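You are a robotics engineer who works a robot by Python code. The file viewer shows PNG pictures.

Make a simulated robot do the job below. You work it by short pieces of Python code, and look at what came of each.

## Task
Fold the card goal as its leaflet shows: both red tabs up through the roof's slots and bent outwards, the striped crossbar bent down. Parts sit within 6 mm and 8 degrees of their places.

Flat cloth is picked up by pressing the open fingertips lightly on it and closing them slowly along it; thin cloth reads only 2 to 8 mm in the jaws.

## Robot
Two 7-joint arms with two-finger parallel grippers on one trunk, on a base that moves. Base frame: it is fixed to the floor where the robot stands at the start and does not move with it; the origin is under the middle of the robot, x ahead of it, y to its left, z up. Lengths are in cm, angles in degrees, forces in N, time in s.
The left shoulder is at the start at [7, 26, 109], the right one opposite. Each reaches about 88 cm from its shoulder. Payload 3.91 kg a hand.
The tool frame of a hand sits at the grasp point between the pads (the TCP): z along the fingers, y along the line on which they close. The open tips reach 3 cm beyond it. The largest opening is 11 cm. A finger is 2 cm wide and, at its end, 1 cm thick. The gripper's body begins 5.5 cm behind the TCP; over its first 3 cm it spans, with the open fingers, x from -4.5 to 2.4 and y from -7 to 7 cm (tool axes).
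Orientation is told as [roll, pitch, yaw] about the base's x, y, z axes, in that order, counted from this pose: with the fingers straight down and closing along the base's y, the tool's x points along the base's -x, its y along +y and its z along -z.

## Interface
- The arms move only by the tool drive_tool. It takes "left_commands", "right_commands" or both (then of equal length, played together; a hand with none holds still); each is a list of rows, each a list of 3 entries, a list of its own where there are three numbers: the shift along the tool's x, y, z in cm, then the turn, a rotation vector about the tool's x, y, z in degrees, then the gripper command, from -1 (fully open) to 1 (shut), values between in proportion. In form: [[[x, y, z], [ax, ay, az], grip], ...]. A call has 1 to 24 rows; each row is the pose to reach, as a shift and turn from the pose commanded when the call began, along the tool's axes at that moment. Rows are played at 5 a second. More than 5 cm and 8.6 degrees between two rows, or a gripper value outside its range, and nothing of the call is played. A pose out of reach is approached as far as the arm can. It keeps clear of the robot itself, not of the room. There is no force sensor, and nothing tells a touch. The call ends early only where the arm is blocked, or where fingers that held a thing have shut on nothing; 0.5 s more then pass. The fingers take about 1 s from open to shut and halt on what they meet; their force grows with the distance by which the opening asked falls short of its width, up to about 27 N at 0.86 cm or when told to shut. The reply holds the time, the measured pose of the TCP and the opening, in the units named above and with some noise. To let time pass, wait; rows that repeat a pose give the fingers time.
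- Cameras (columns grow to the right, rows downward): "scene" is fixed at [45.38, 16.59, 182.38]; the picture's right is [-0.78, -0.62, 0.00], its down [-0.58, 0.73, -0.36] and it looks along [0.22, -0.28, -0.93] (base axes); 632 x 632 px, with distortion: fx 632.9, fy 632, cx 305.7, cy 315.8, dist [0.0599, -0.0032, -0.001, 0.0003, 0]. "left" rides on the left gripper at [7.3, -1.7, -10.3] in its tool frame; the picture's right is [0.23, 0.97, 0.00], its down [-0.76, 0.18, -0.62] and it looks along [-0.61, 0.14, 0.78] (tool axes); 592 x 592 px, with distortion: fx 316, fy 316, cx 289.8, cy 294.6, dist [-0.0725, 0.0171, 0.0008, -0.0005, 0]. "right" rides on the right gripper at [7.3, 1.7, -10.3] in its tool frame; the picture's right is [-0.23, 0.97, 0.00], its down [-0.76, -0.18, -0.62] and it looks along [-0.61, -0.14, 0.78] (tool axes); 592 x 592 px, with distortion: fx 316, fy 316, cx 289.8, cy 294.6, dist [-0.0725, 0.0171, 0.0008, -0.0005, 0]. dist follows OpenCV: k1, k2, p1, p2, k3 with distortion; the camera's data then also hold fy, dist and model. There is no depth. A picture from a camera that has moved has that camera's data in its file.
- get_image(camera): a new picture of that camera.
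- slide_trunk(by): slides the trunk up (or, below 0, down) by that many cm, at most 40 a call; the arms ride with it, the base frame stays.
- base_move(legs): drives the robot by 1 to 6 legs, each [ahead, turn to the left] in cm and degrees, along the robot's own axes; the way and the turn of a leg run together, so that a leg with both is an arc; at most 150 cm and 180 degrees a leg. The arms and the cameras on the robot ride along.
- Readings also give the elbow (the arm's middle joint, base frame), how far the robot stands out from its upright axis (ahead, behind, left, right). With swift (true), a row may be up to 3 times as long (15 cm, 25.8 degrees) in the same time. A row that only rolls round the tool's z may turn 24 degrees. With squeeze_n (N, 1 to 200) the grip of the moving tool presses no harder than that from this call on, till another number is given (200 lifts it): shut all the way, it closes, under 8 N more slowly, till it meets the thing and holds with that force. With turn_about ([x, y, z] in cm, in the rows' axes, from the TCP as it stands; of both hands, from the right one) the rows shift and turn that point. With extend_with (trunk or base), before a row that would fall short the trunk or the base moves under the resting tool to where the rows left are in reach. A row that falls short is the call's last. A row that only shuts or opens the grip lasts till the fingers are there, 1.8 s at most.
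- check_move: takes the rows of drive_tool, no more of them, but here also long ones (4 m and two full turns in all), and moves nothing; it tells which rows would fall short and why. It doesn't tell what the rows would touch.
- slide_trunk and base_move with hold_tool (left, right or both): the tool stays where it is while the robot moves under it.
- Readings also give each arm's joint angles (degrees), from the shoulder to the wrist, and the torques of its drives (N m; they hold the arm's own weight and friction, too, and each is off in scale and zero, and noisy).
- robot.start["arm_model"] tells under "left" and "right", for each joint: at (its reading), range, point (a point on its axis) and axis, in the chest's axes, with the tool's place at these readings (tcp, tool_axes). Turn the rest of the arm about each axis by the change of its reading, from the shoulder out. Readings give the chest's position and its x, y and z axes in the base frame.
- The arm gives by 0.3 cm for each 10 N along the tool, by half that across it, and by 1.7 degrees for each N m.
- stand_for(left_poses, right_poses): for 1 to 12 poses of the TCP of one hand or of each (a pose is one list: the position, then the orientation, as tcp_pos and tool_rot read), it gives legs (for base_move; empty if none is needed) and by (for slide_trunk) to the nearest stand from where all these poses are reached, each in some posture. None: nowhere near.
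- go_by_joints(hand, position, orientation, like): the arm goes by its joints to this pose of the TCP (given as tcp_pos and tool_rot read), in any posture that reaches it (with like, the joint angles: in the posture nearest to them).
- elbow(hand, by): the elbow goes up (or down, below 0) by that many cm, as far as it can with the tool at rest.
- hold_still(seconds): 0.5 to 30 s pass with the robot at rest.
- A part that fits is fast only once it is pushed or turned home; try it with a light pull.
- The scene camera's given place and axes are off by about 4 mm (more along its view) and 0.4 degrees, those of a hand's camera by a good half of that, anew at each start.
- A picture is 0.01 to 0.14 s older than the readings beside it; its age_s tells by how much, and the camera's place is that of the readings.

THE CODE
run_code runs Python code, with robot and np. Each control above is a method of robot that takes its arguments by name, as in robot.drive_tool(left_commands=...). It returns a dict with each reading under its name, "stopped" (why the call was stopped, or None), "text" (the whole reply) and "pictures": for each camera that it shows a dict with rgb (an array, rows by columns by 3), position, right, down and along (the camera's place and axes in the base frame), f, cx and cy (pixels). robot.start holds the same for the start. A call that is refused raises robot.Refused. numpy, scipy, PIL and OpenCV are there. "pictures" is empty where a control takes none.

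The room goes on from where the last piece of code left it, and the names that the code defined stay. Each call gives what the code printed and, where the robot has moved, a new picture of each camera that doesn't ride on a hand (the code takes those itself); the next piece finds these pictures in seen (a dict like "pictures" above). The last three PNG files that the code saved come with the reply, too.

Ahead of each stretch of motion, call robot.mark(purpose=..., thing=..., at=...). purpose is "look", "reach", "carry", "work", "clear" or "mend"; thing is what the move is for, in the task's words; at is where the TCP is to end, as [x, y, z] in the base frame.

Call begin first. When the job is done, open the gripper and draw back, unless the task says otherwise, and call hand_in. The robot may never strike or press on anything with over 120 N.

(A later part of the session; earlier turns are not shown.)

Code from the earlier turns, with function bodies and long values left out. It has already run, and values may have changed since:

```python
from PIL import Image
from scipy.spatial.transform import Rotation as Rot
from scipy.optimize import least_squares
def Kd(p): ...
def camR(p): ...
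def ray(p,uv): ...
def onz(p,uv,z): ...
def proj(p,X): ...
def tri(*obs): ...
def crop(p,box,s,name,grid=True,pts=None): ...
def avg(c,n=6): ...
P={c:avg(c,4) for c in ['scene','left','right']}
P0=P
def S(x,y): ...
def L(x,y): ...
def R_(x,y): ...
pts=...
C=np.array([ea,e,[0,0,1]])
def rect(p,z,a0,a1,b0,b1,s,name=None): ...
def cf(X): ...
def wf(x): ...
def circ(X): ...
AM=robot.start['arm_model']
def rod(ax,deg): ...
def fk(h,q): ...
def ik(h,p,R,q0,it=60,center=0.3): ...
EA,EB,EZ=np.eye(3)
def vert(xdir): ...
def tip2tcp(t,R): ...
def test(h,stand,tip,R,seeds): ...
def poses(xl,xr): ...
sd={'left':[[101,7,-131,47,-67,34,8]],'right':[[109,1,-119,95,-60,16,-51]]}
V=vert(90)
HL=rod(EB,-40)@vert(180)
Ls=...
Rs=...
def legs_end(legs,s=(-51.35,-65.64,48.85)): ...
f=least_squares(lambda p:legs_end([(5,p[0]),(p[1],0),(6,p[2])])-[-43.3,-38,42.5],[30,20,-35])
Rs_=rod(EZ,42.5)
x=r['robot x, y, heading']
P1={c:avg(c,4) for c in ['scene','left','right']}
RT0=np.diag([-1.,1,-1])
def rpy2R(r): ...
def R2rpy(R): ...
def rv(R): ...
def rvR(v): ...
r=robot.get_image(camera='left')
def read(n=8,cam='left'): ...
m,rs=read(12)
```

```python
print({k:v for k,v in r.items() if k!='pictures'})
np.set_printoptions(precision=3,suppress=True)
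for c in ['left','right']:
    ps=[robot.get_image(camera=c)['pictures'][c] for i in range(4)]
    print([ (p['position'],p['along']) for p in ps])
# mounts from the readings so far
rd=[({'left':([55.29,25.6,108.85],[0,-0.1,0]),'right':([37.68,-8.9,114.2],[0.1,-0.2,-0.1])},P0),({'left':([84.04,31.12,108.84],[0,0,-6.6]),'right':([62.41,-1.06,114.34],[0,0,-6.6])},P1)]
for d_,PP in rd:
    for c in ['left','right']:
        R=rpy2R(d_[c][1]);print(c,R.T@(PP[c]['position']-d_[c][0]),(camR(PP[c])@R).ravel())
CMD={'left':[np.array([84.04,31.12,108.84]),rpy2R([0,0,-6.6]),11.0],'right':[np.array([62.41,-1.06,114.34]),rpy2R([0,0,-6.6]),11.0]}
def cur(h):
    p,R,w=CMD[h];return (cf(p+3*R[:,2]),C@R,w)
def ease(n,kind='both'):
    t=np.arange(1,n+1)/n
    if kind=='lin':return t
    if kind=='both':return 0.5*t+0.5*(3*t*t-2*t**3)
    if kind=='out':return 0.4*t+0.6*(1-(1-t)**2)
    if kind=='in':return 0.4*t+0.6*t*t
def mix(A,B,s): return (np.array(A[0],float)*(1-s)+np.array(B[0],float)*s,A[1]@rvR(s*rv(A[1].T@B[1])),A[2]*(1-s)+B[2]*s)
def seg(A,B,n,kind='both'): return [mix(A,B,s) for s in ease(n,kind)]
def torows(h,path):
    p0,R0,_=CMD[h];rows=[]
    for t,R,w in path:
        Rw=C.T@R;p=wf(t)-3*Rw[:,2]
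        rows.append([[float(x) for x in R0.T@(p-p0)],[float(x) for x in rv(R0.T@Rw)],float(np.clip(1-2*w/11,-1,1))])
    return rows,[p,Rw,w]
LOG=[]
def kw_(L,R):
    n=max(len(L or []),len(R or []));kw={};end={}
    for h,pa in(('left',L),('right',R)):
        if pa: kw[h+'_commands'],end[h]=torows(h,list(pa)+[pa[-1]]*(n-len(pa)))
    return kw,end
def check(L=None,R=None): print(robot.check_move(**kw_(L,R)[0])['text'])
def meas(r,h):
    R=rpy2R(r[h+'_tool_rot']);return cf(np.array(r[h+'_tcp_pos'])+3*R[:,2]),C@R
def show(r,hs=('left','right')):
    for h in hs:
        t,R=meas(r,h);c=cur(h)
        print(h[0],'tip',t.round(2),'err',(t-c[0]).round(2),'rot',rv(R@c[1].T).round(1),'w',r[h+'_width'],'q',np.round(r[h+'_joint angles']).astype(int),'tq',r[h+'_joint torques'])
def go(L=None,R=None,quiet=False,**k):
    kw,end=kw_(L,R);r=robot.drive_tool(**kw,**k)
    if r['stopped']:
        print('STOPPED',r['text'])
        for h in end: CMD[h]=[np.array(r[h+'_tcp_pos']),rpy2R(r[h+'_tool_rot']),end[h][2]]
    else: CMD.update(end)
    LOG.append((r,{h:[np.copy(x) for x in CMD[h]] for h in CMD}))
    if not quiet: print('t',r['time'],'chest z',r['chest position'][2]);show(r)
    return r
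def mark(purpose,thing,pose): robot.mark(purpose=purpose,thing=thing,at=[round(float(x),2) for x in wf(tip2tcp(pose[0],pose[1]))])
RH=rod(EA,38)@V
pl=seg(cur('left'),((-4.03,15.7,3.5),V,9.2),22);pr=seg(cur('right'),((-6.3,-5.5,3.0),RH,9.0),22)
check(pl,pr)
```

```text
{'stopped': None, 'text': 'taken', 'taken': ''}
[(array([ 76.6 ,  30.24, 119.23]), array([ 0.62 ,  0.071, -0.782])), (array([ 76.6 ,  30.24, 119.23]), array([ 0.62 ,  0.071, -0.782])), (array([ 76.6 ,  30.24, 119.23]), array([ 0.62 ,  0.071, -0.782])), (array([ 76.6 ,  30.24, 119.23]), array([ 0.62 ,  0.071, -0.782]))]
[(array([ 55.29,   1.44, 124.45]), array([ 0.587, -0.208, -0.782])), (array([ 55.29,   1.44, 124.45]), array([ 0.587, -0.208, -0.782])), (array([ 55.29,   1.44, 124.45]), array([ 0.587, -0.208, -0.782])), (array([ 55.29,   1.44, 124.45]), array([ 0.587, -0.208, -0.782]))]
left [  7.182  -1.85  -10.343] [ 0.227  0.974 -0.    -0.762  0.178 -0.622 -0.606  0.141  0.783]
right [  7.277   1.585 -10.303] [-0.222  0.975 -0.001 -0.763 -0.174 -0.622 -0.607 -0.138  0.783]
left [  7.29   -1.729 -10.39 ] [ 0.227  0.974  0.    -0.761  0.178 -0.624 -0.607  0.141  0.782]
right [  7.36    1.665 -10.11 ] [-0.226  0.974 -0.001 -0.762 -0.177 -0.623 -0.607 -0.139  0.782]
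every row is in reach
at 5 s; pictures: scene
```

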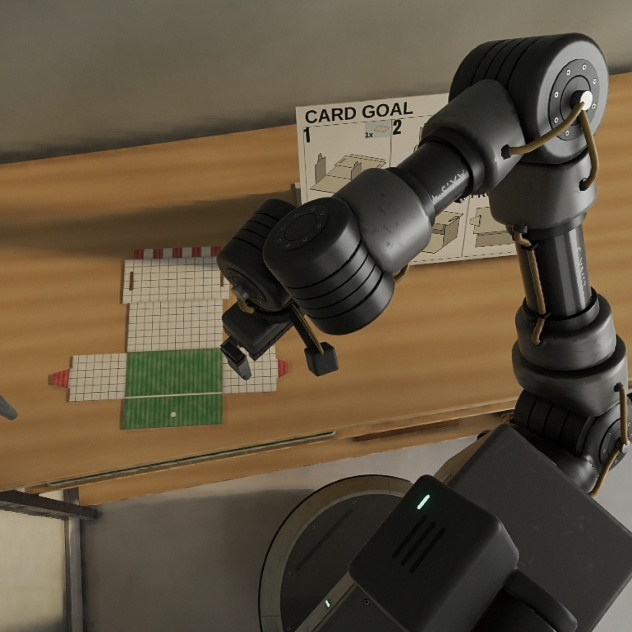

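```python
def mount(h):
    s=1 if h=='left' else -1;a=np.radians(13.1);e=np.radians(38.55)
    rt=np.array([s*np.sin(a),np.cos(a),0]);al=np.array([-np.sin(e)*np.cos(a),s*np.sin(e)*np.sin(a),np.cos(e)])
    return np.array([7.3,-1.7*s,-10.3]),np.array([rt,np.cross(al,rt),al])
def toolfrom(p,h):
    t,M=mount(h);R=camR(p).T@M;return p['position']-R@t,R
for h in CMD:
    x,R=toolfrom(P1[h],h);print(h,x,R2rpy(R));CMD[h]=[x,R,11.0]
    x,R=toolfrom(P0[h],h);print(h,x,R2rpy(R))
CH=(np.array([26.05,12.25,109.05]),rod(EZ,-6.6))
def simpath(h,path,q,center):
    out=[]
    for t,R,w in path:
        Rw=C.T@R;p=wf(t)-3*Rw[:,2]
        q,err,mg,ps=ik(h,CH[1].T@(p-CH[0]),CH[1].T@Rw,q,it=12,center=center)
        out.append((q,err,np.array([cf(CH[1]@x+CH[0]) for x in ps])))
    return out
pl=seg(cur('left'),((-4.03,15.7,3.5),V,9.2),22);pr=seg(cur('right'),((-6.3,-5.5,3.0),RH,9.0),22)
for cen in [0,0.3]:
  for h,pa in(('left',pl),('right',pr)):
    for q,err,ps in simpath(h,pa,AM[h]['at'],cen)[6::5]: print(cen,h,q.round(),round(err,2),ps[3].round(),ps[4].round(),ps[5].round())
r=robot.check_move(**kw_(pl,pr)[0]);print(r)
```

```text
left [ 84.051  31.091 108.933] [-0.022 -0.03  -6.555]
left [ 55.393  25.452 108.882] [-0.014 -0.022  0.037]
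right [ 62.349  -1.064 114.146] [ 0.09   0.009 -6.538]
right [ 37.699  -8.972 114.193] [ 0.154 -0.136  0.157]
0 left [ 129.   17. -127.   82.  -73.   40.  112.] 0.0 [-40.  13.  51.] [-17.  13.  48.] [-15.  17.  42.]
0 left [ 124.   11. -133.   79.  -61.   39.   81.] 0.0 [-35.  12.  48.] [-13.  12.  41.] [-11.  17.  35.]
0 left [ 118.    4. -140.   73.  -50.   40.   52.] 0.0 [-31.  10.  45.] [-9. 12. 35.] [-7. 16. 30.]
0 left [ 114.   -2. -147.   66.  -42.   43.   33.] 0.0 [-27.   8.  42.] [-7. 11. 31.] [-4. 16. 25.]
0 right [ 123.   22.  -87.  117.  -74.   34. -130.] 0.0 [  9. -41.  49.] [ -6. -23.  51.] [ -5. -19.  45.]
0 right [110.  27. -87. 124. -66.  11. -95.] 0.0 [ 13. -41.  41.] [ -2. -24.  42.] [ -3. -20.  35.]
0 right [ 98.  26. -91. 127. -62. -15. -64.] 0.0 [ 14. -39.  34.] [ -2. -23.  33.] [ -4. -20.  26.]
0 right [ 91.  22. -95. 125. -61. -32. -43.] 0.0 [ 14. -37.  29.] [ -3. -21.  27.] [ -6. -19.  20.]
0.3 left [ 131.   16. -131.   84.  -67.   42.  115.] 0.0 [-40.  12.  52.] [-17.  13.  47.] [-15.  17.  42.]
0.3 left [ 123.   12. -130.   78.  -65.   38.   80.] 0.0 [-35.  12.  48.] [-13.  12.  42.] [-11.  17.  35.]
0.3 left [ 114.    6. -129.   69.  -64.   35.   44.] 0.0 [-31.  11.  43.] [-8. 12. 36.] [-7. 16. 30.]
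0.3 left [ 107.    2. -129.   59.  -64.   34.   17.] 0.0 [-28.  10.  39.] [-5. 12. 32.] [-4. 16. 25.]
0.3 right [ 137.   21. -107.  118.  -53.   37. -127.] 0.0 [  6. -44.  55.] [ -6. -24.  51.] [ -5. -19.  45.]
0.3 right [ 122.   26. -106.  124.  -49.   13.  -93.] 0.0 [ 11. -42.  47.] [ -2. -24.  42.] [ -3. -20.  35.]
0.3 right [ 109.   25. -107.  127.  -47.  -14.  -63.] 0.0 [ 13. -39.  40.] [ -2. -23.  33.] [ -4. -20.  26.]
0.3 right [ 100.   20. -108.  125.  -49.  -31.  -41.] 0.0 [ 13. -36.  34.] [ -4. -21.  27.] [ -6. -19.  20.]
{'stopped': None, 'text': 'every row is in reach', 'every row is in reach': '', 'pictures': {}}
at 5 s; pictures: scene
```

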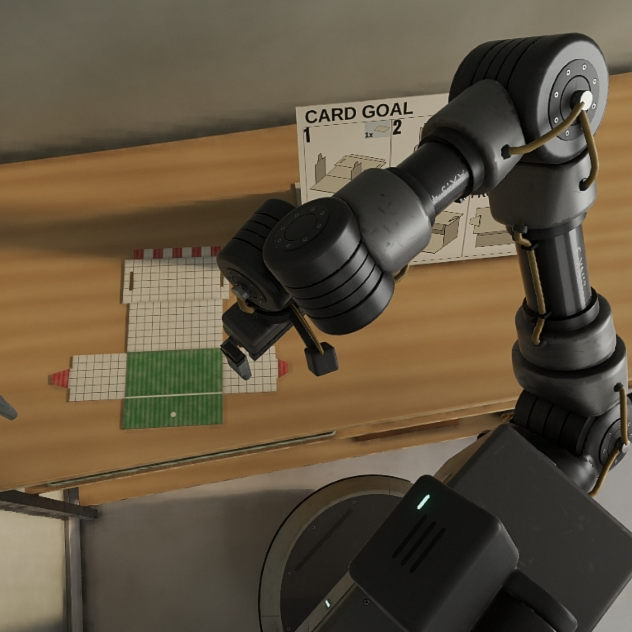

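```python
CMD['left'][0]=np.array([84.045,31.1,108.88]);CMD['right'][0]=np.array([62.38,-1.06,114.23])
pl=seg(cur('left'),((-4.03,15.7,3.5),V,9.2),22);pr=seg(cur('right'),((-6.3,-5.5,3.0),RH,9.0),22)
mark('reach','left side wall and floor of the card goal',pl[-1])
r=go(pl,pr);print(cf(r['left_elbow']),cf(r['right_elbow']))
def look(cs=('left','right'),n=4,save=True):
    Q={c:avg(c,n) for c in cs}
    if save:
        for c in cs: Image.fromarray(Q[c]['rgb']).resize((Q[c]['rgb'].shape[1]*2,)*2,Image.BICUBIC).save(c+'.png')
    return Q
P2=look()
for h in CMD:
    x,R=toolfrom(P2[h],h);print(h,cf(x+3*R[:,2]))
```

```text
t 9.9 chest z 108.99
l tip [-4.25 15.61  3.5 ] err [-0.22 -0.09  0.  ] rot [ 0.  -0.  -0.1] w 9.31 q [ 108    2 -131   61  -62   35   19] tq [21.58, -0.17, 4.65, -4.05, 0.17, 0.1, -0.32]
r tip [-6.37 -5.43  3.03] err [-0.07  0.07  0.03] rot [0.2 0.2 0. ] w 9.09 q [  99   21 -106  125  -51  -31  -42] tq [19.88, 1.11, 6.9, -0.76, 1.12, -0.5, 0.2]
[-27.907   9.669  38.94 ] [ 12.856 -36.082  33.46 ]
left [-4.093 15.711  3.517]
right [-6.248 -5.235  3.035]
at 10 s; pictures: scene, left.png, right.png
```

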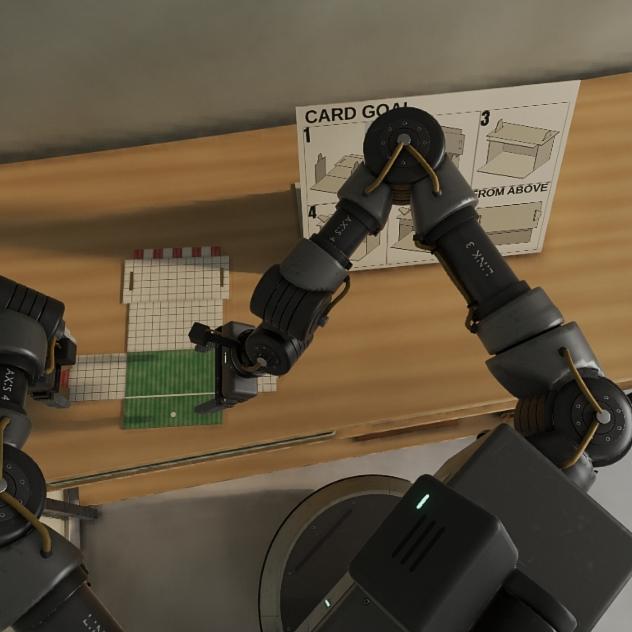

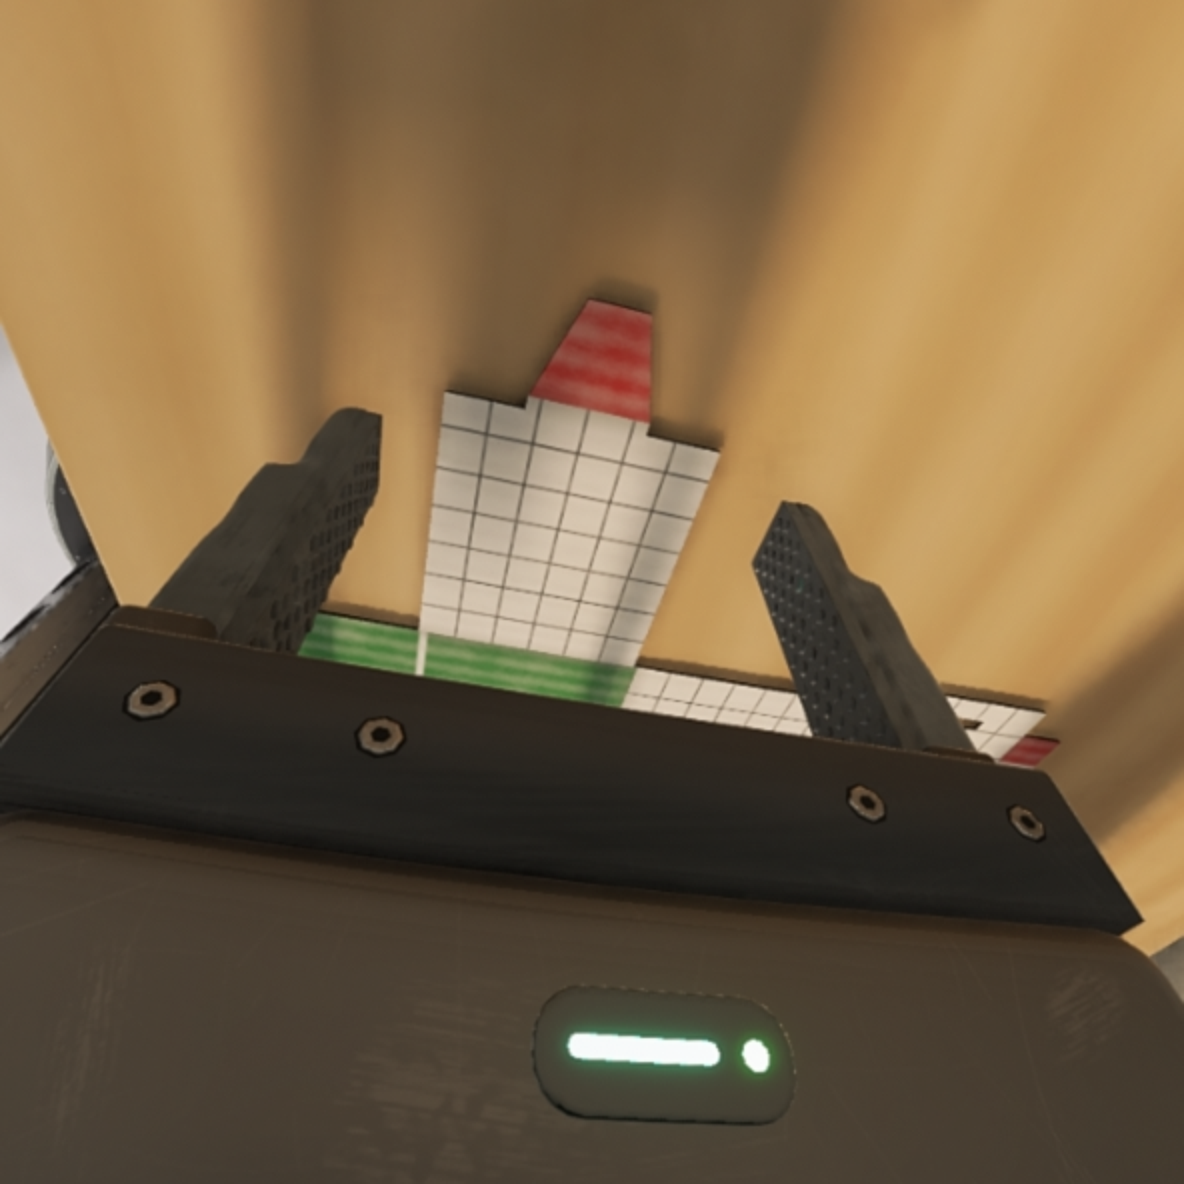

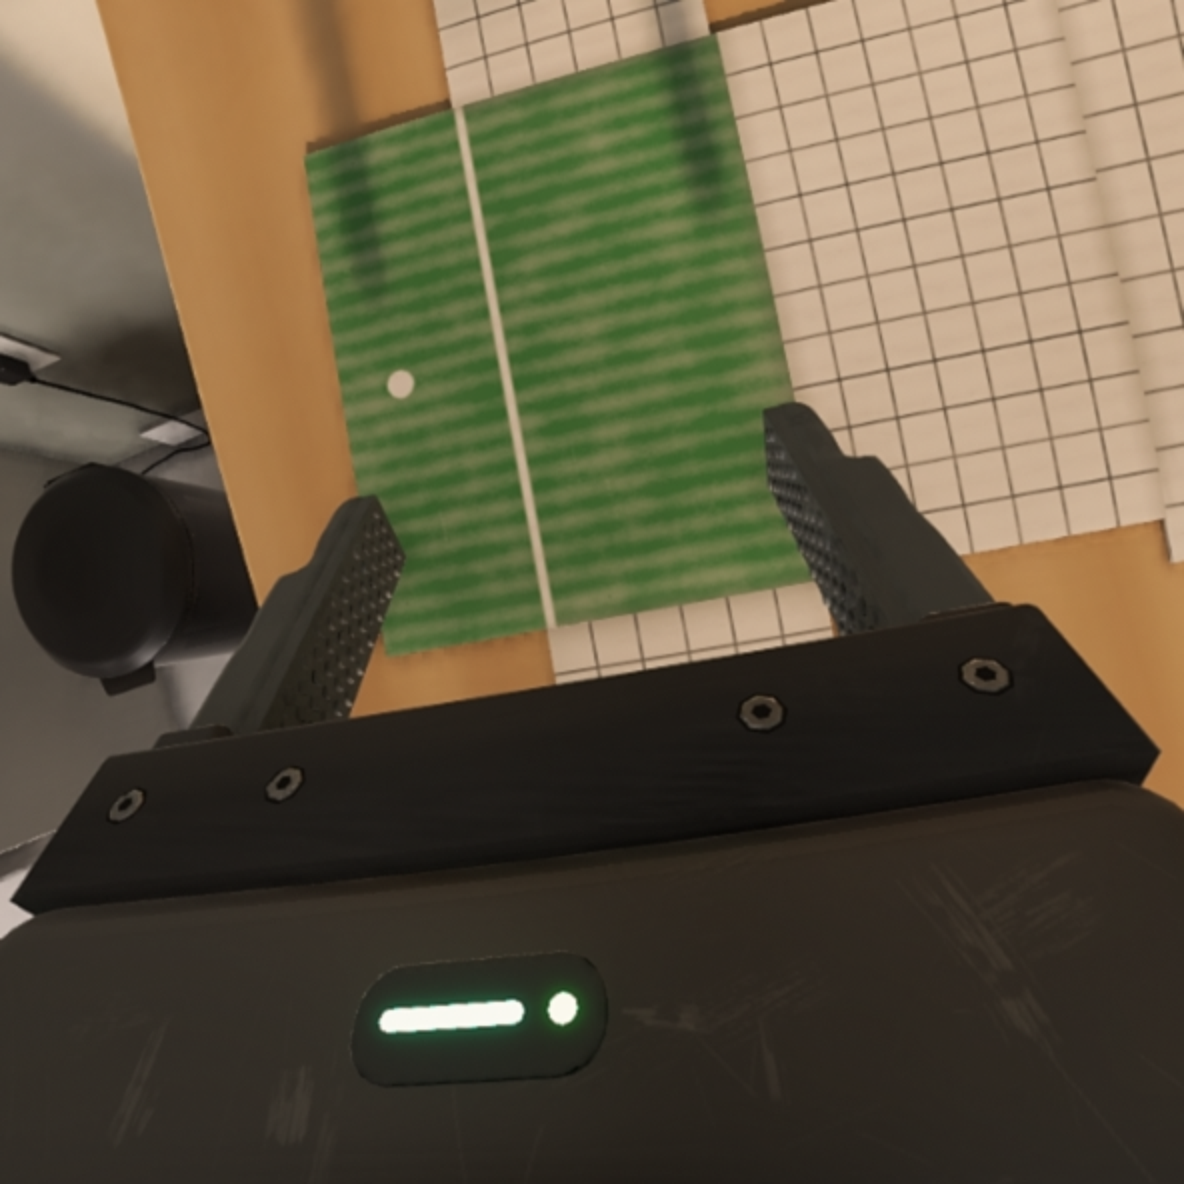

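```python
crop(P1['left'],(0,0,220,250),5,'a.png');crop(P1['right'],(250,130,470,340),5,'b.png');crop(P2['left'],(140,130,440,360),5,'c.png')
```

```text
at 10 s; pictures: a.png, b.png, c.png
```

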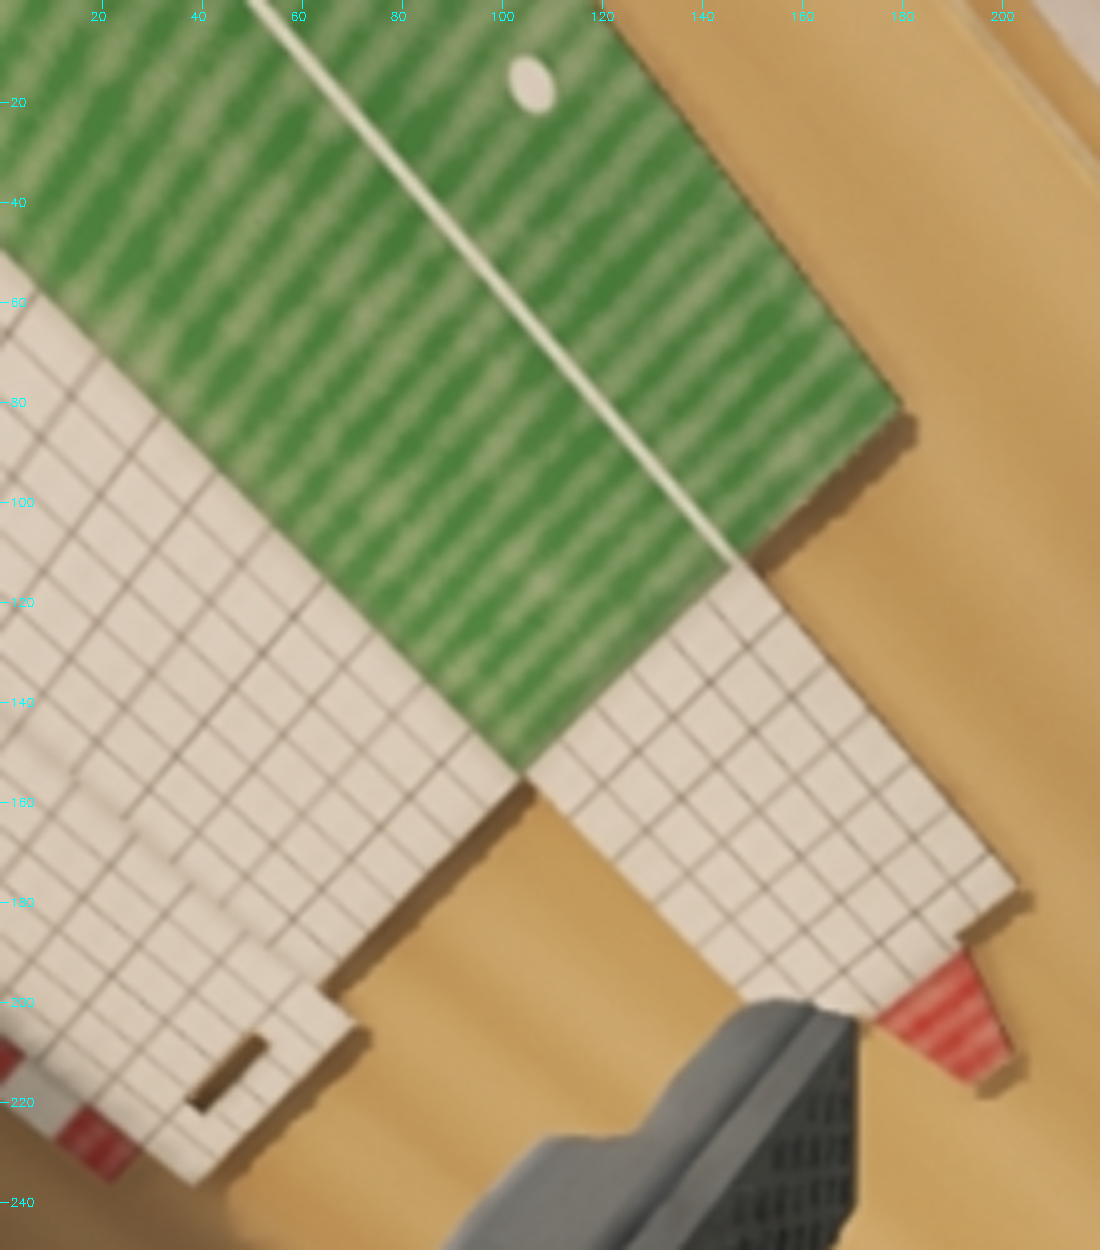

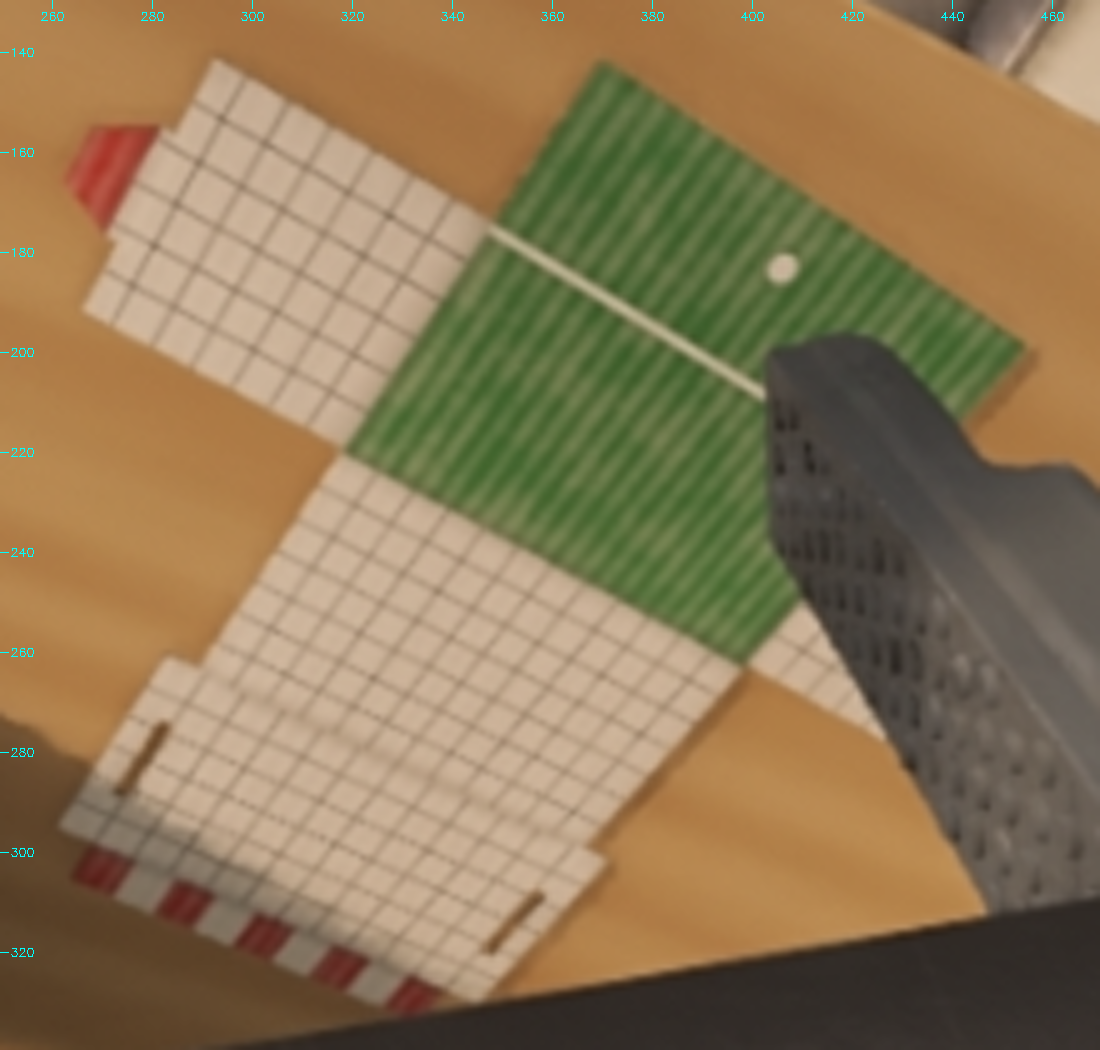

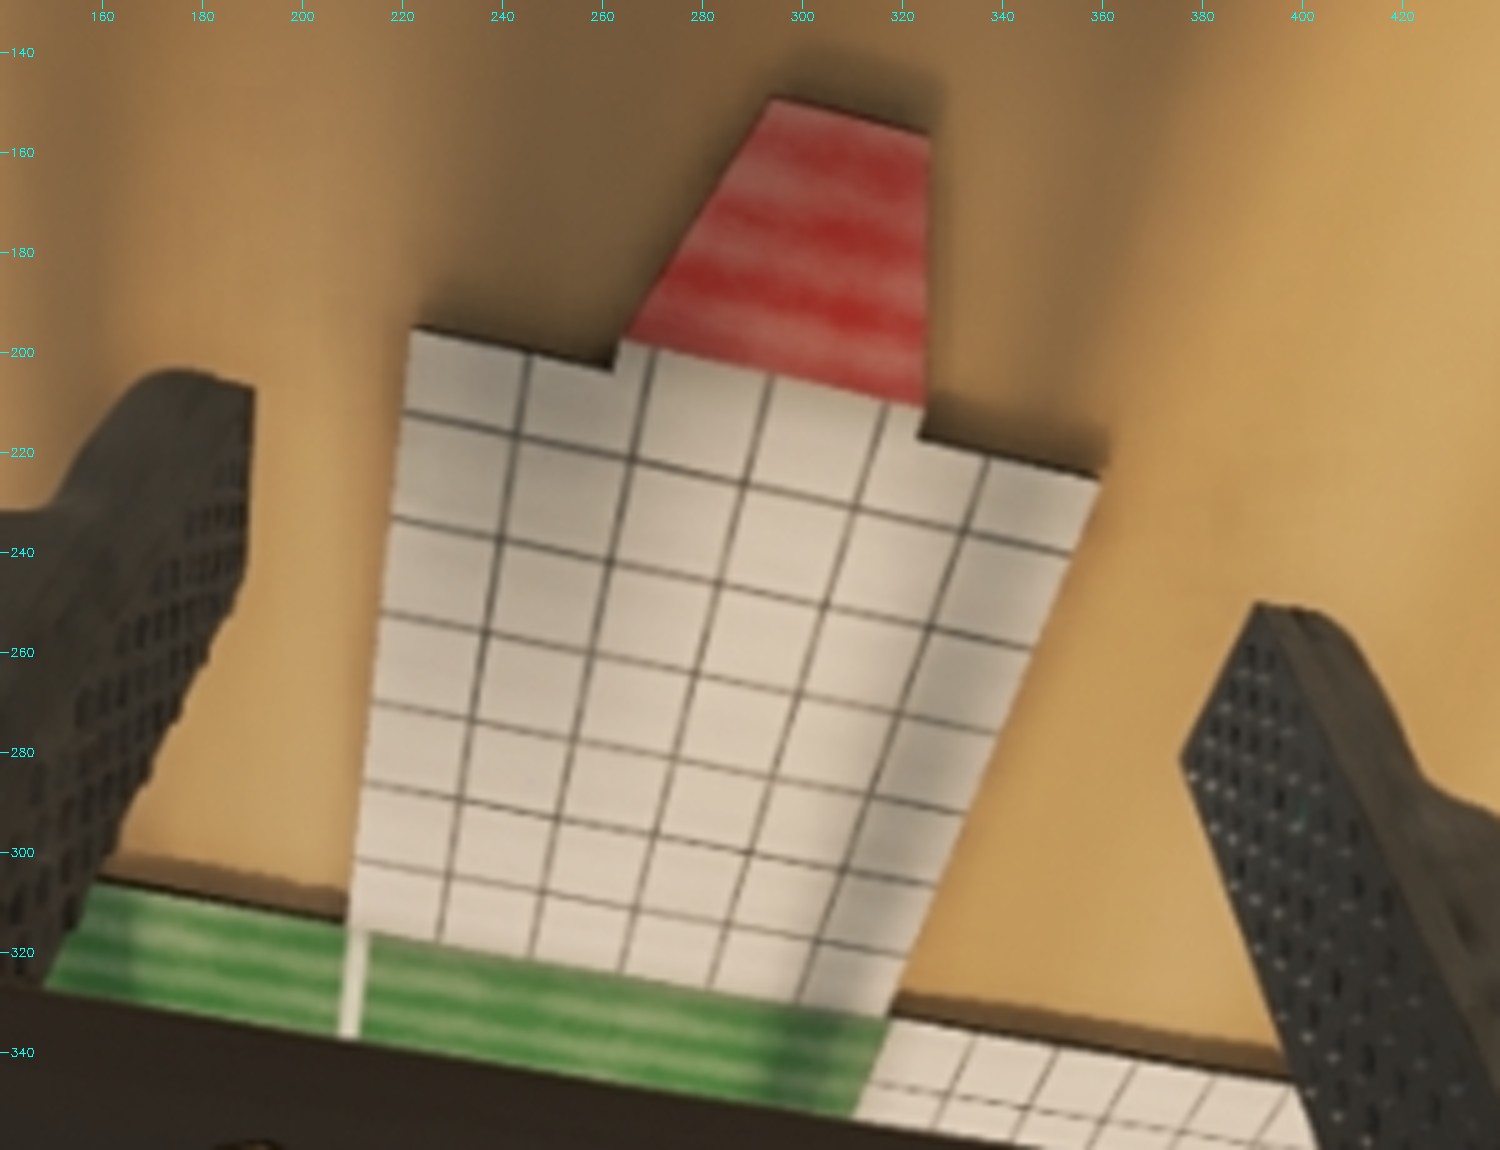

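```python
def px(x0,y0,s,d): return {k:(x0+v[0]/s-.5,y0+v[1]/s-.5) for k,v in d.items()}
OB=[('scene',P0['scene'],px(35,225,5,dict(pts,dot=(692,947)))),
('left',P0['left'],px(0,140,5,dict(dot=(852,587),RWf=(313,123),RWb=(119,274),FR=(712,327),FL=(1068,753),BR=(385,538),BL=(764,894),RTtf=(163,115),RTtb=(120,149),roofRn=(160,629),roofRf=(10,733),barRf=(18,785)))),
('right',P0['right'],px(320,260,8,dict(dot=(978,409),RWf=(386,156),RWb=(149,381),FR=(826,200)))),
('left',P1['left'],px(0,0,5,dict(dot=(532,85),FL=(902,406),BL=(523,775),lineL=(744,560),LWf=(1020,885),LTf=(966,947),LTb=(875,1021),LTtf=(1012,1053),LTtb=(970,1086),roofLn=(360,1023),backL=(321,989),roofLf=(194,1187),barLf=(108,1183),sL1=(269,1045),sL2=(254,1032),sL3=(186,1101),sL4=(202,1114)))),
('right',P1['right'],px(250,130,5,dict(dot=(782,269),FR=(602,61),FL=(1026,346),BR=(344,452),BL=(746,666),RWf=(216,57),RWb=(82,309),lineR=(492,224),RTf=(162,126),RTb=(107,233),RTtf=(92,127),RTtb=(64,181),roofRn=(168,655),roofRf=(58,825),roofLn=(608,860),roofLf=(481,1003),barRf=(70,879)))),
('left',P2['left'],dict(px(140,130,5,dict(LWf=(412,331),LWb=(1101,481),LTf=(622,339),LTb=(925,410),LTtf=(771,99),LTtb=(930,137),lineL=(348,927),BL=(892,1019))),**px(0,0,2,dict(roofLf=(1046,713),barLf=(1059,742))))),
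('right',P2['right'],px(0,0,2,dict(dot=(401,384),FL=(306,156),FR=(386,657),BL=(717,35),lineL=(453,108),lineR=(548,629),backR=(1163,520),roofRn=(1171,562))))]
FO=[('left',9.25,px(140,130,5,{(1,-1):(255,388),(-1,-1):(246,572),(1,1):(1257,602),(-1,1):(1180,762)})),
('left',11,px(0,0,2,{(1,-1):(343,407),(-1,-1):(342,480),(1,1):(815,509),(-1,1):(782,570)})),
('right',9.05,px(0,0,2,{(1,-1):(375,495),(-1,-1):(406,556),(1,1):(763,410),(-1,1):(767,482)})),
('right',11,px(0,0,2,{(1,-1):(339,503),(-1,-1):(372,564),(1,1):(807,400),(-1,1):(808,474)}))]
G0=dict(fa=13,w=8,wf=8,wb=0.1,H=9,nk=9.35,tc=4.05,th=1.68,lt=2.8,lh=.75,rt=1.7,rh=.9,B=9,rd=8.35,rw=9.2,bl=2,bw=7.7,s0=2.42,s1=6,si=7.68,so=8.22,da=11,bk=8.05)
def flat(g):
    D={'dot':(-g['da'],0)}
    for n,s,tl,th in(('L',1,g['lt'],g['lh']),('R',-1,g['rt'],g['rh'])):
        w=g['w'];B=g['B']
        D.update({'F'+n:(-g['fa'],s*w),'B'+n:(0,s*w),'line'+n:(-g['wf'],s*w),n+'Wf':(-g['wf'],s*(w+g['H'])),n+'Wb':(-g['wb'],s*(w+g['H'])),
        n+'Tf':(-g['tc']-g['th'],s*(w+g['nk'])),n+'Tb':(-g['tc']+g['th'],s*(w+g['nk'])),n+'Ttf':(-g['tc']-th,s*(w+g['nk']+tl)),n+'Ttb':(-g['tc']+th,s*(w+g['nk']+tl)),
        'roof'+n+'n':(B,s*g['rw']),'roof'+n+'f':(B+g['rd'],s*g['rw']),'back'+n:(B,s*g['bk']),'bar'+n+'n':(B+g['rd'],s*g['bw']),'bar'+n+'f':(B+g['rd']+g['bl'],s*g['bw'])})
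        o,i=(g['so'],g['si']) if s>0 else (g['si'],g['so'])
        D.update({'s'+n+'1':(B+g['s0'],s*o),'s'+n+'2':(B+g['s0'],s*i),'s'+n+'3':(B+g['s1'],s*i),'s'+n+'4':(B+g['s1'],s*o)})
    return D
def corr(p,e):
    q=dict(p);M=camR(p);q['position']=p['position']+M.T@e[:3];M=rvR(e[3:]).T@M;q['right'],q['down'],q['along']=M;return q
cams=['scene','left','right'];gk=list(G0)
def res(x,ret=False):
    E={c:x[4+6*i:10+6*i] for i,c in enumerate(cams)};g={k:G0[k]+x[24+i] for i,k in enumerate(gk)};N=x[24+len(gk):].reshape(-1,6)
    D=flat(g);out=[];Rz=rod(EZ,x[3])
    for (c,p,ob),n in zip(OB,N):
        X=[wf(Rz@np.r_[D[k],0]+x[:3]) for k in ob]
        out.append((proj(corr(p,E[c]+n),X)-np.array(list(ob.values()))).ravel()/0.4)
    for c,w,ob in FO:
        t,M=mount(c);p=dict(P0[c],position=t,right=M[0],down=M[1],along=M[2])
        out.append((proj(corr(p,E[c]),[(k[0]*(1+x[23]),k[1]*w/2,3+x[22]) for k in ob])-np.array(list(ob.values()))).ravel()/0.8)
    if ret:return E,g,out
    out+=[E['scene']/[.4,.4,.8,.4,.4,.4],E['left']/.25,E['right']/.25,(N/[.07,.07,.07,.06,.06,.06]).ravel(),x[22:24+len(gk)]/.3]
    return np.concatenate(out)
f=least_squares(res,np.zeros(24+len(gk)+6*len(OB)),loss='soft_l1',f_scale=2)
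sdv=np.sqrt(np.diag(np.linalg.inv(f.jac.T@f.jac)))
E,G,out=res(f.x,True);print(f.x[:4],sdv[:4],'tip',f.x[22:24],sdv[22:24]);print(E);print({k:round(v,2) for k,v in G.items()});print([round(float(np.sqrt((o**2).mean())),2) for o in out])
print(f.x[24+len(gk):].reshape(-1,6))
BA=f.x.copy()
```

```text
[-0.074 -0.728  0.145 -0.101] [0.05  0.053 0.12  0.083] tip [-0.217 -0.074] [0.11  0.011]
{'scene': array([0.058, 0.065, 0.446, 0.014, 0.269, 0.032]), 'left': array([-0.078, -0.043,  0.239,  0.1  ,  0.168, -0.013]), 'right': array([0.195, 0.164, 0.108, 0.191, 0.106, 0.301])}
{'fa': np.float64(12.9), 'w': np.float64(7.96), 'wf': np.float64(7.93), 'wb': np.float64(0.12), 'H': np.float64(8.86), 'nk': np.float64(9.24), 'tc': np.float64(3.99), 'th': np.float64(1.68), 'lt': np.float64(2.76), 'lh': np.float64(0.79), 'rt': np.float64(1.67), 'rh': np.float64(0.85), 'B': np.float64(8.88), 'rd': np.float64(8.35), 'rw': np.float64(9.17), 'bl': np.float64(1.97), 'bw': np.float64(7.65), 's0': np.float64(2.49), 's1': np.float64(6.0), 'si': np.float64(7.63), 'so': np.float64(8.13), 'da': np.float64(10.98), 'bk': np.float64(8.02)}
[0.47, 0.74, 0.33, 0.8, 0.8, 1.19, 1.01, 0.65, 0.73, 0.48, 0.29]
[[ 0.002  0.002  0.003  0.     0.006  0.001]
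 [ 0.003  0.01  -0.057 -0.008 -0.011  0.027]
 [-0.043 -0.027  0.02   0.022 -0.04  -0.008]
 [-0.052 -0.119  0.031  0.039  0.001  0.031]
 [ 0.054  0.063  0.009 -0.03   0.001  0.047]
 [-0.036 -0.126 -0.026  0.006 -0.004 -0.02 ]
 [ 0.013  0.014 -0.099  0.013  0.049 -0.039]]
at 10 s; pictures: none, as the robot has not moved
```

```python
O=wf(BA[:3]);C=rod(EZ,BA[3]).T@C;TIP=2.8;FW=0.93
G={k:float(v) for k,v in G.items()}
def tip2tcp(t,R): return np.array(t,float)-TIP*R[:,2]
def cur(h):
    p,R,w=CMD[h];return (cf(p+TIP*R[:,2]),C@R,w)
def torows(h,path):
    p0,R0,_=CMD[h];rows=[]
    for t,R,w in path:
        Rw=C.T@R;p=wf(t)-TIP*Rw[:,2]
        rows.append([[float(x) for x in R0.T@(p-p0)],[float(x) for x in rv(R0.T@Rw)],float(np.clip(1-2*w/11,-1,1))])
    return rows,[p,Rw,w]
def meas(r,h):
    R=rpy2R(r[h+'_tool_rot']);return cf(np.array(r[h+'_tcp_pos'])+TIP*R[:,2]),C@R
print(cur('left')[0],cur('right')[0])
pl=seg(cur('left'),((-3.98,15.6,-0.25),V,9.2),7,'out');pr=seg(cur('right'),((-6.3,-5.5,0.42),RH,9.0),7,'out')
mark('reach','left side wall and floor of the card goal',pl[-1])
r=go(pl,pr)
def force(h,r0,r1):
    q=np.array(r1[h+'_joint angles']);x,Rx,ps,axs=fk(h,q);x=x+TIP*Rx[:,2]
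    J=np.cross(axs,x-ps)/100;dt=np.array(r1[h+'_joint torques'])-r0[h+'_joint torques']
    F=np.linalg.lstsq(J,-dt,rcond=None)[0];return (C@np.array(r1['chest axes']).T@F).round(1)
for h in CMD: print(h,force(h,LOG[-2][0],r))
P3=look()
```

```text
[-3.985 16.421  3.555] [-6.217 -4.906  3.013]
t 11.8 chest z 108.97
l tip [-4.17 15.69  0.07] err [-0.19  0.09  0.32] rot [ 0.2 -0.1  0.2] w 9.29 q [ 105    2 -130   61  -61   31   20] tq [17.26, 0.72, 3.87, -2.04, -0.18, 0.55, -0.24]
r tip [-6.18 -5.38  0.86] err [0.12 0.12 0.44] rot [ 0.5 -0.1  0.1] w 9.08 q [  95   21 -107  125  -49  -35  -45] tq [16.46, 0.43, 3.91, 0.8, 0.36, 0.67, 0.2]
left [3.2 1.  5.8]
right [2.  3.3 5.9]
at 12 s; pictures: scene, left.png, right.png
```

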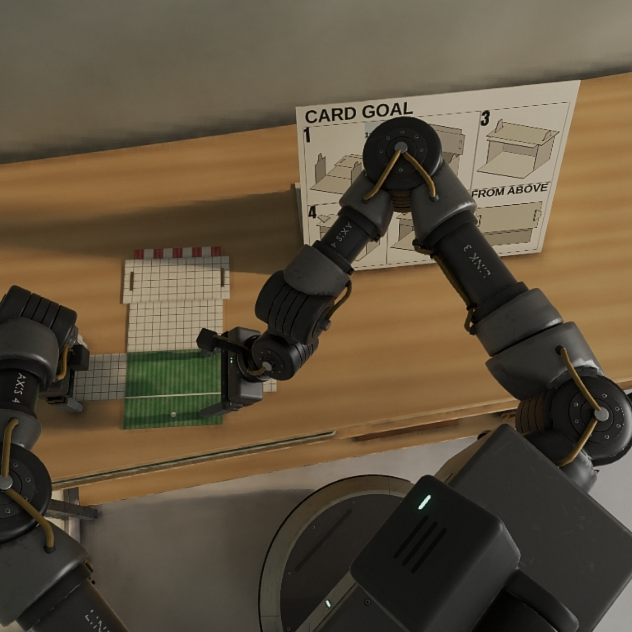

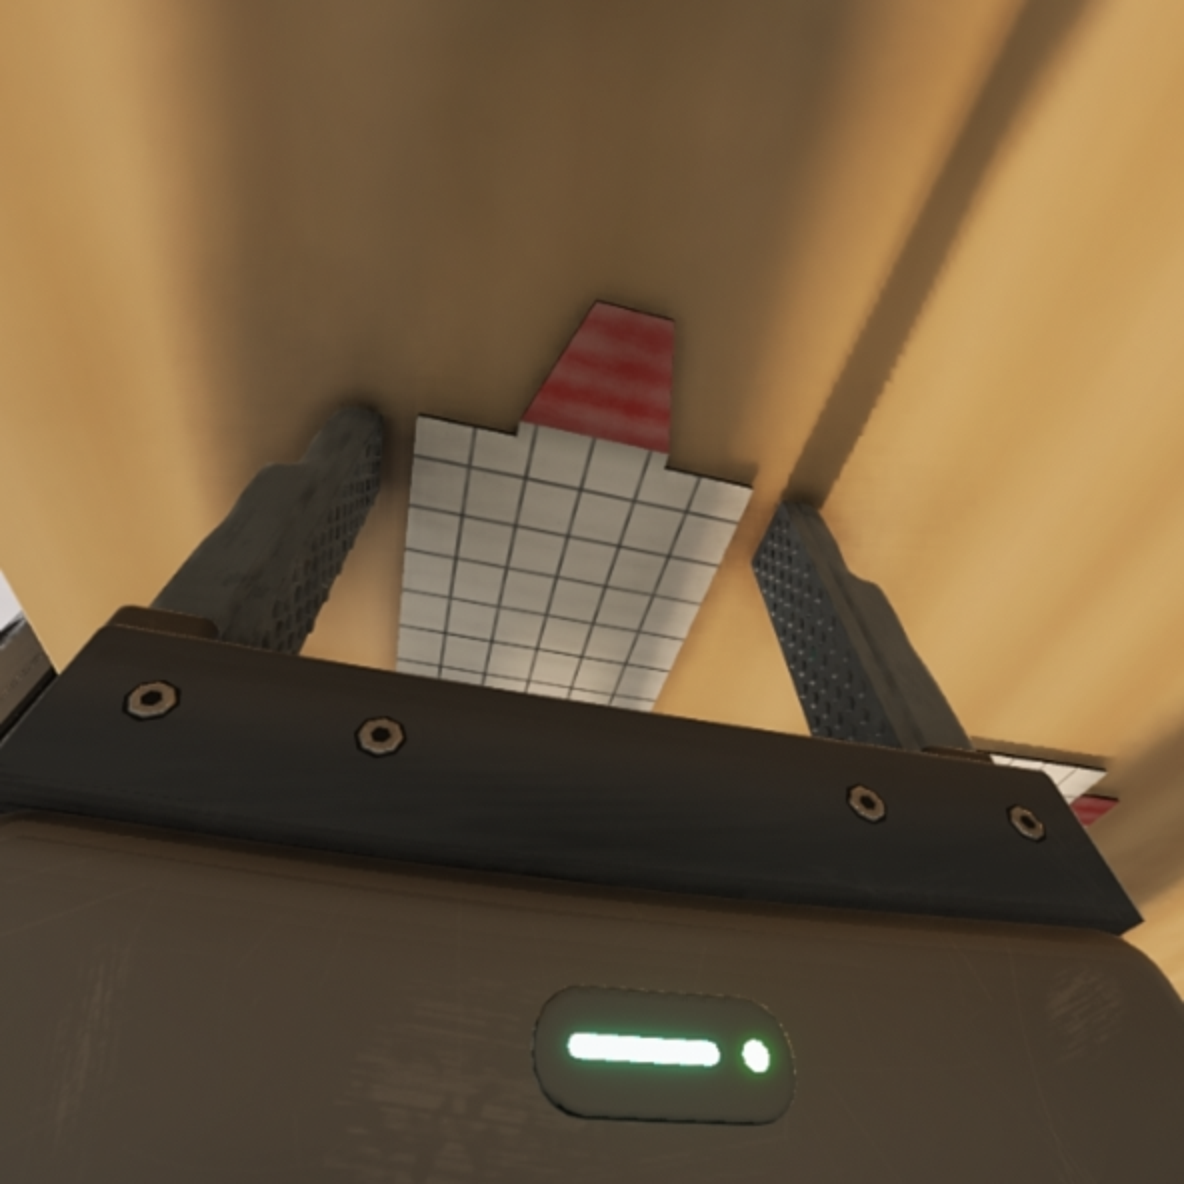

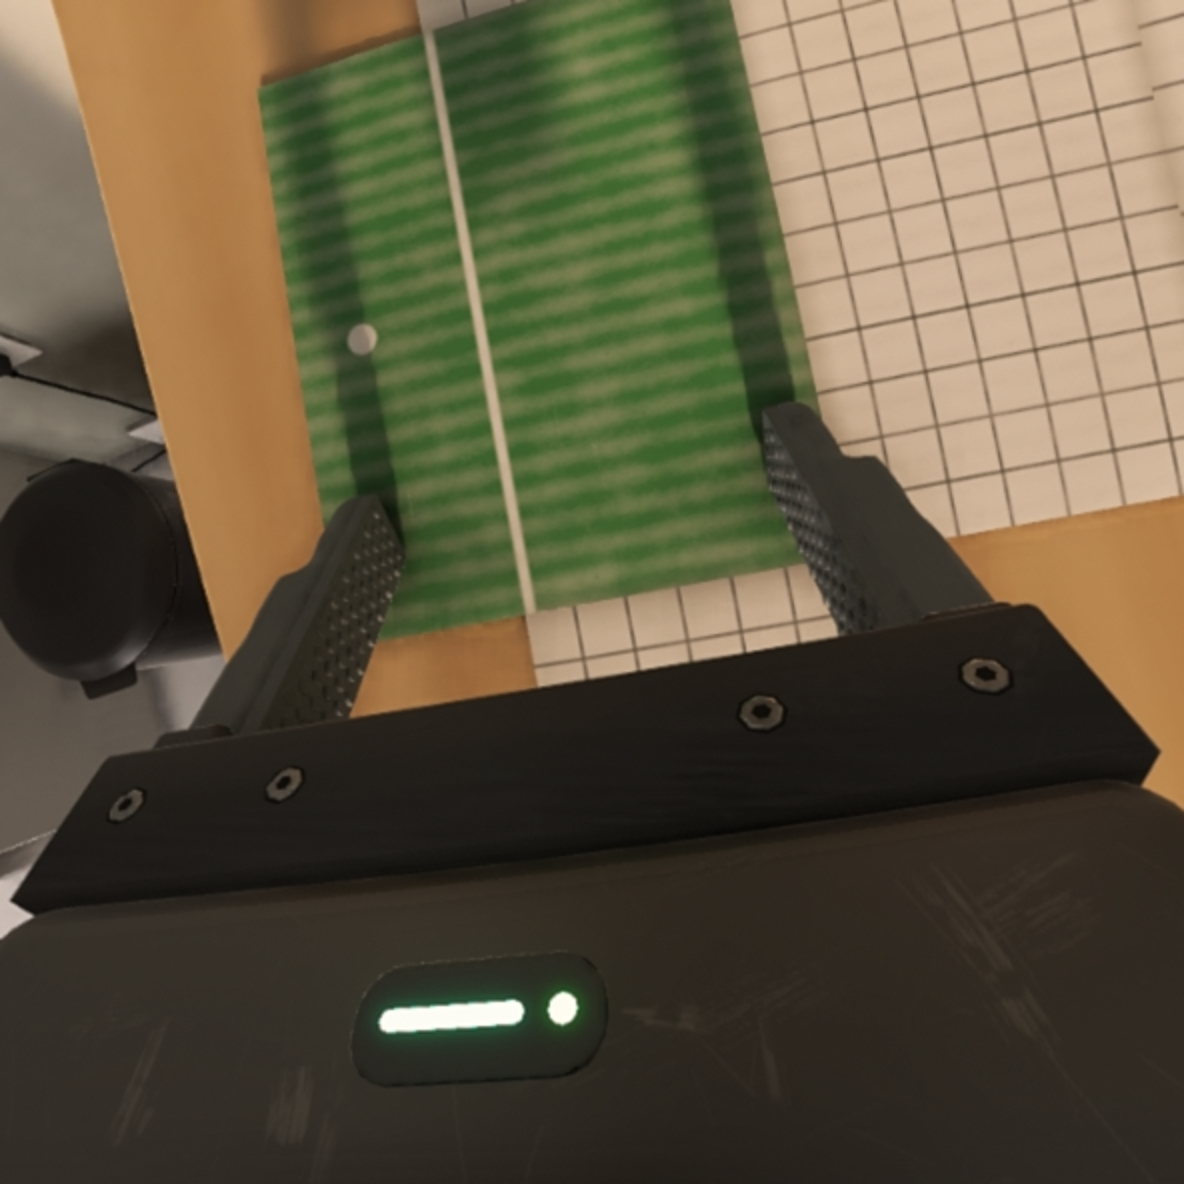

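```python
def cam(Q,c): return corr(Q[c],E[c])
def pnp(Q,c,ob,D=None):
    D=D or {k:np.r_[v,0] for k,v in flat(G).items()}
    p=cam(Q,c);X=[wf(D[k]) for k in ob];U=np.array(list(ob.values()))
    f=least_squares(lambda e:np.r_[(proj(corr(p,e),X)-U).ravel()/.5,e[:3]/.3,e[3:]/.07],np.zeros(6))
    x,R=toolfrom(corr(Q[c],f.x),c);return cf(x+TIP*R[:,2]),np.abs(f.fun).max().round(1)
print(pnp(P3,'left',px(0,0,2,dict(LWf=(416,415),LWb=(753,489),LTf=(520,421),LTb=(669,454),LTtf=(596,302),LTtb=(676,321),roofLf=(1106,772),barLf=(1119,800)))))
print(pnp(P3,'right',px(0,0,2,dict(dot=(362,339),FL=(258,92),lineL=(422,33),lineR=(525,614)))))
print(pnp(P2,'left',OB[5][2]),pnp(P2,'right',OB[6][2]))
pl=[((-3.95,15.6,-0.15),V,w) for w in (8.7,8.2,7.7,7.2,7.2,7.2)]
mark('reach','left side wall',pl[-1])
r=go(pl,squeeze_n=10)
print(force('left',LOG[0][0],r))
P4=look(('left',))
```

```text
(array([-4.007, 15.757,  0.05 ]), np.float64(4.6))
(array([-6.097, -5.222,  0.922]), np.float64(1.8))
(array([-4.115, 16.533,  3.5  ]), np.float64(2.8)) (array([-6.128, -4.658,  3.146]), np.float64(1.7))
t 14.0 chest z 108.95
l tip [-4.06 15.5   0.05] err [-0.11 -0.1   0.2 ] rot [ 0.2 -0.1  0.2] w 7.76 q [ 105    2 -130   62  -61   31   20] tq [17.42, 0.73, 5.32, -3.09, 0.27, 0.21, -0.3]
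r tip [-6.23 -5.41  0.85] err [0.07 0.09 0.43] rot [ 0.4 -0.1 -0. ] w 9.08 q [  95   21 -107  125  -49  -35  -44] tq [16.52, 0.77, 4.72, 0.43, 0.47, 0.56, 0.1]
[-0.3  0.3  6.4]
at 14 s; pictures: scene, left.png
```

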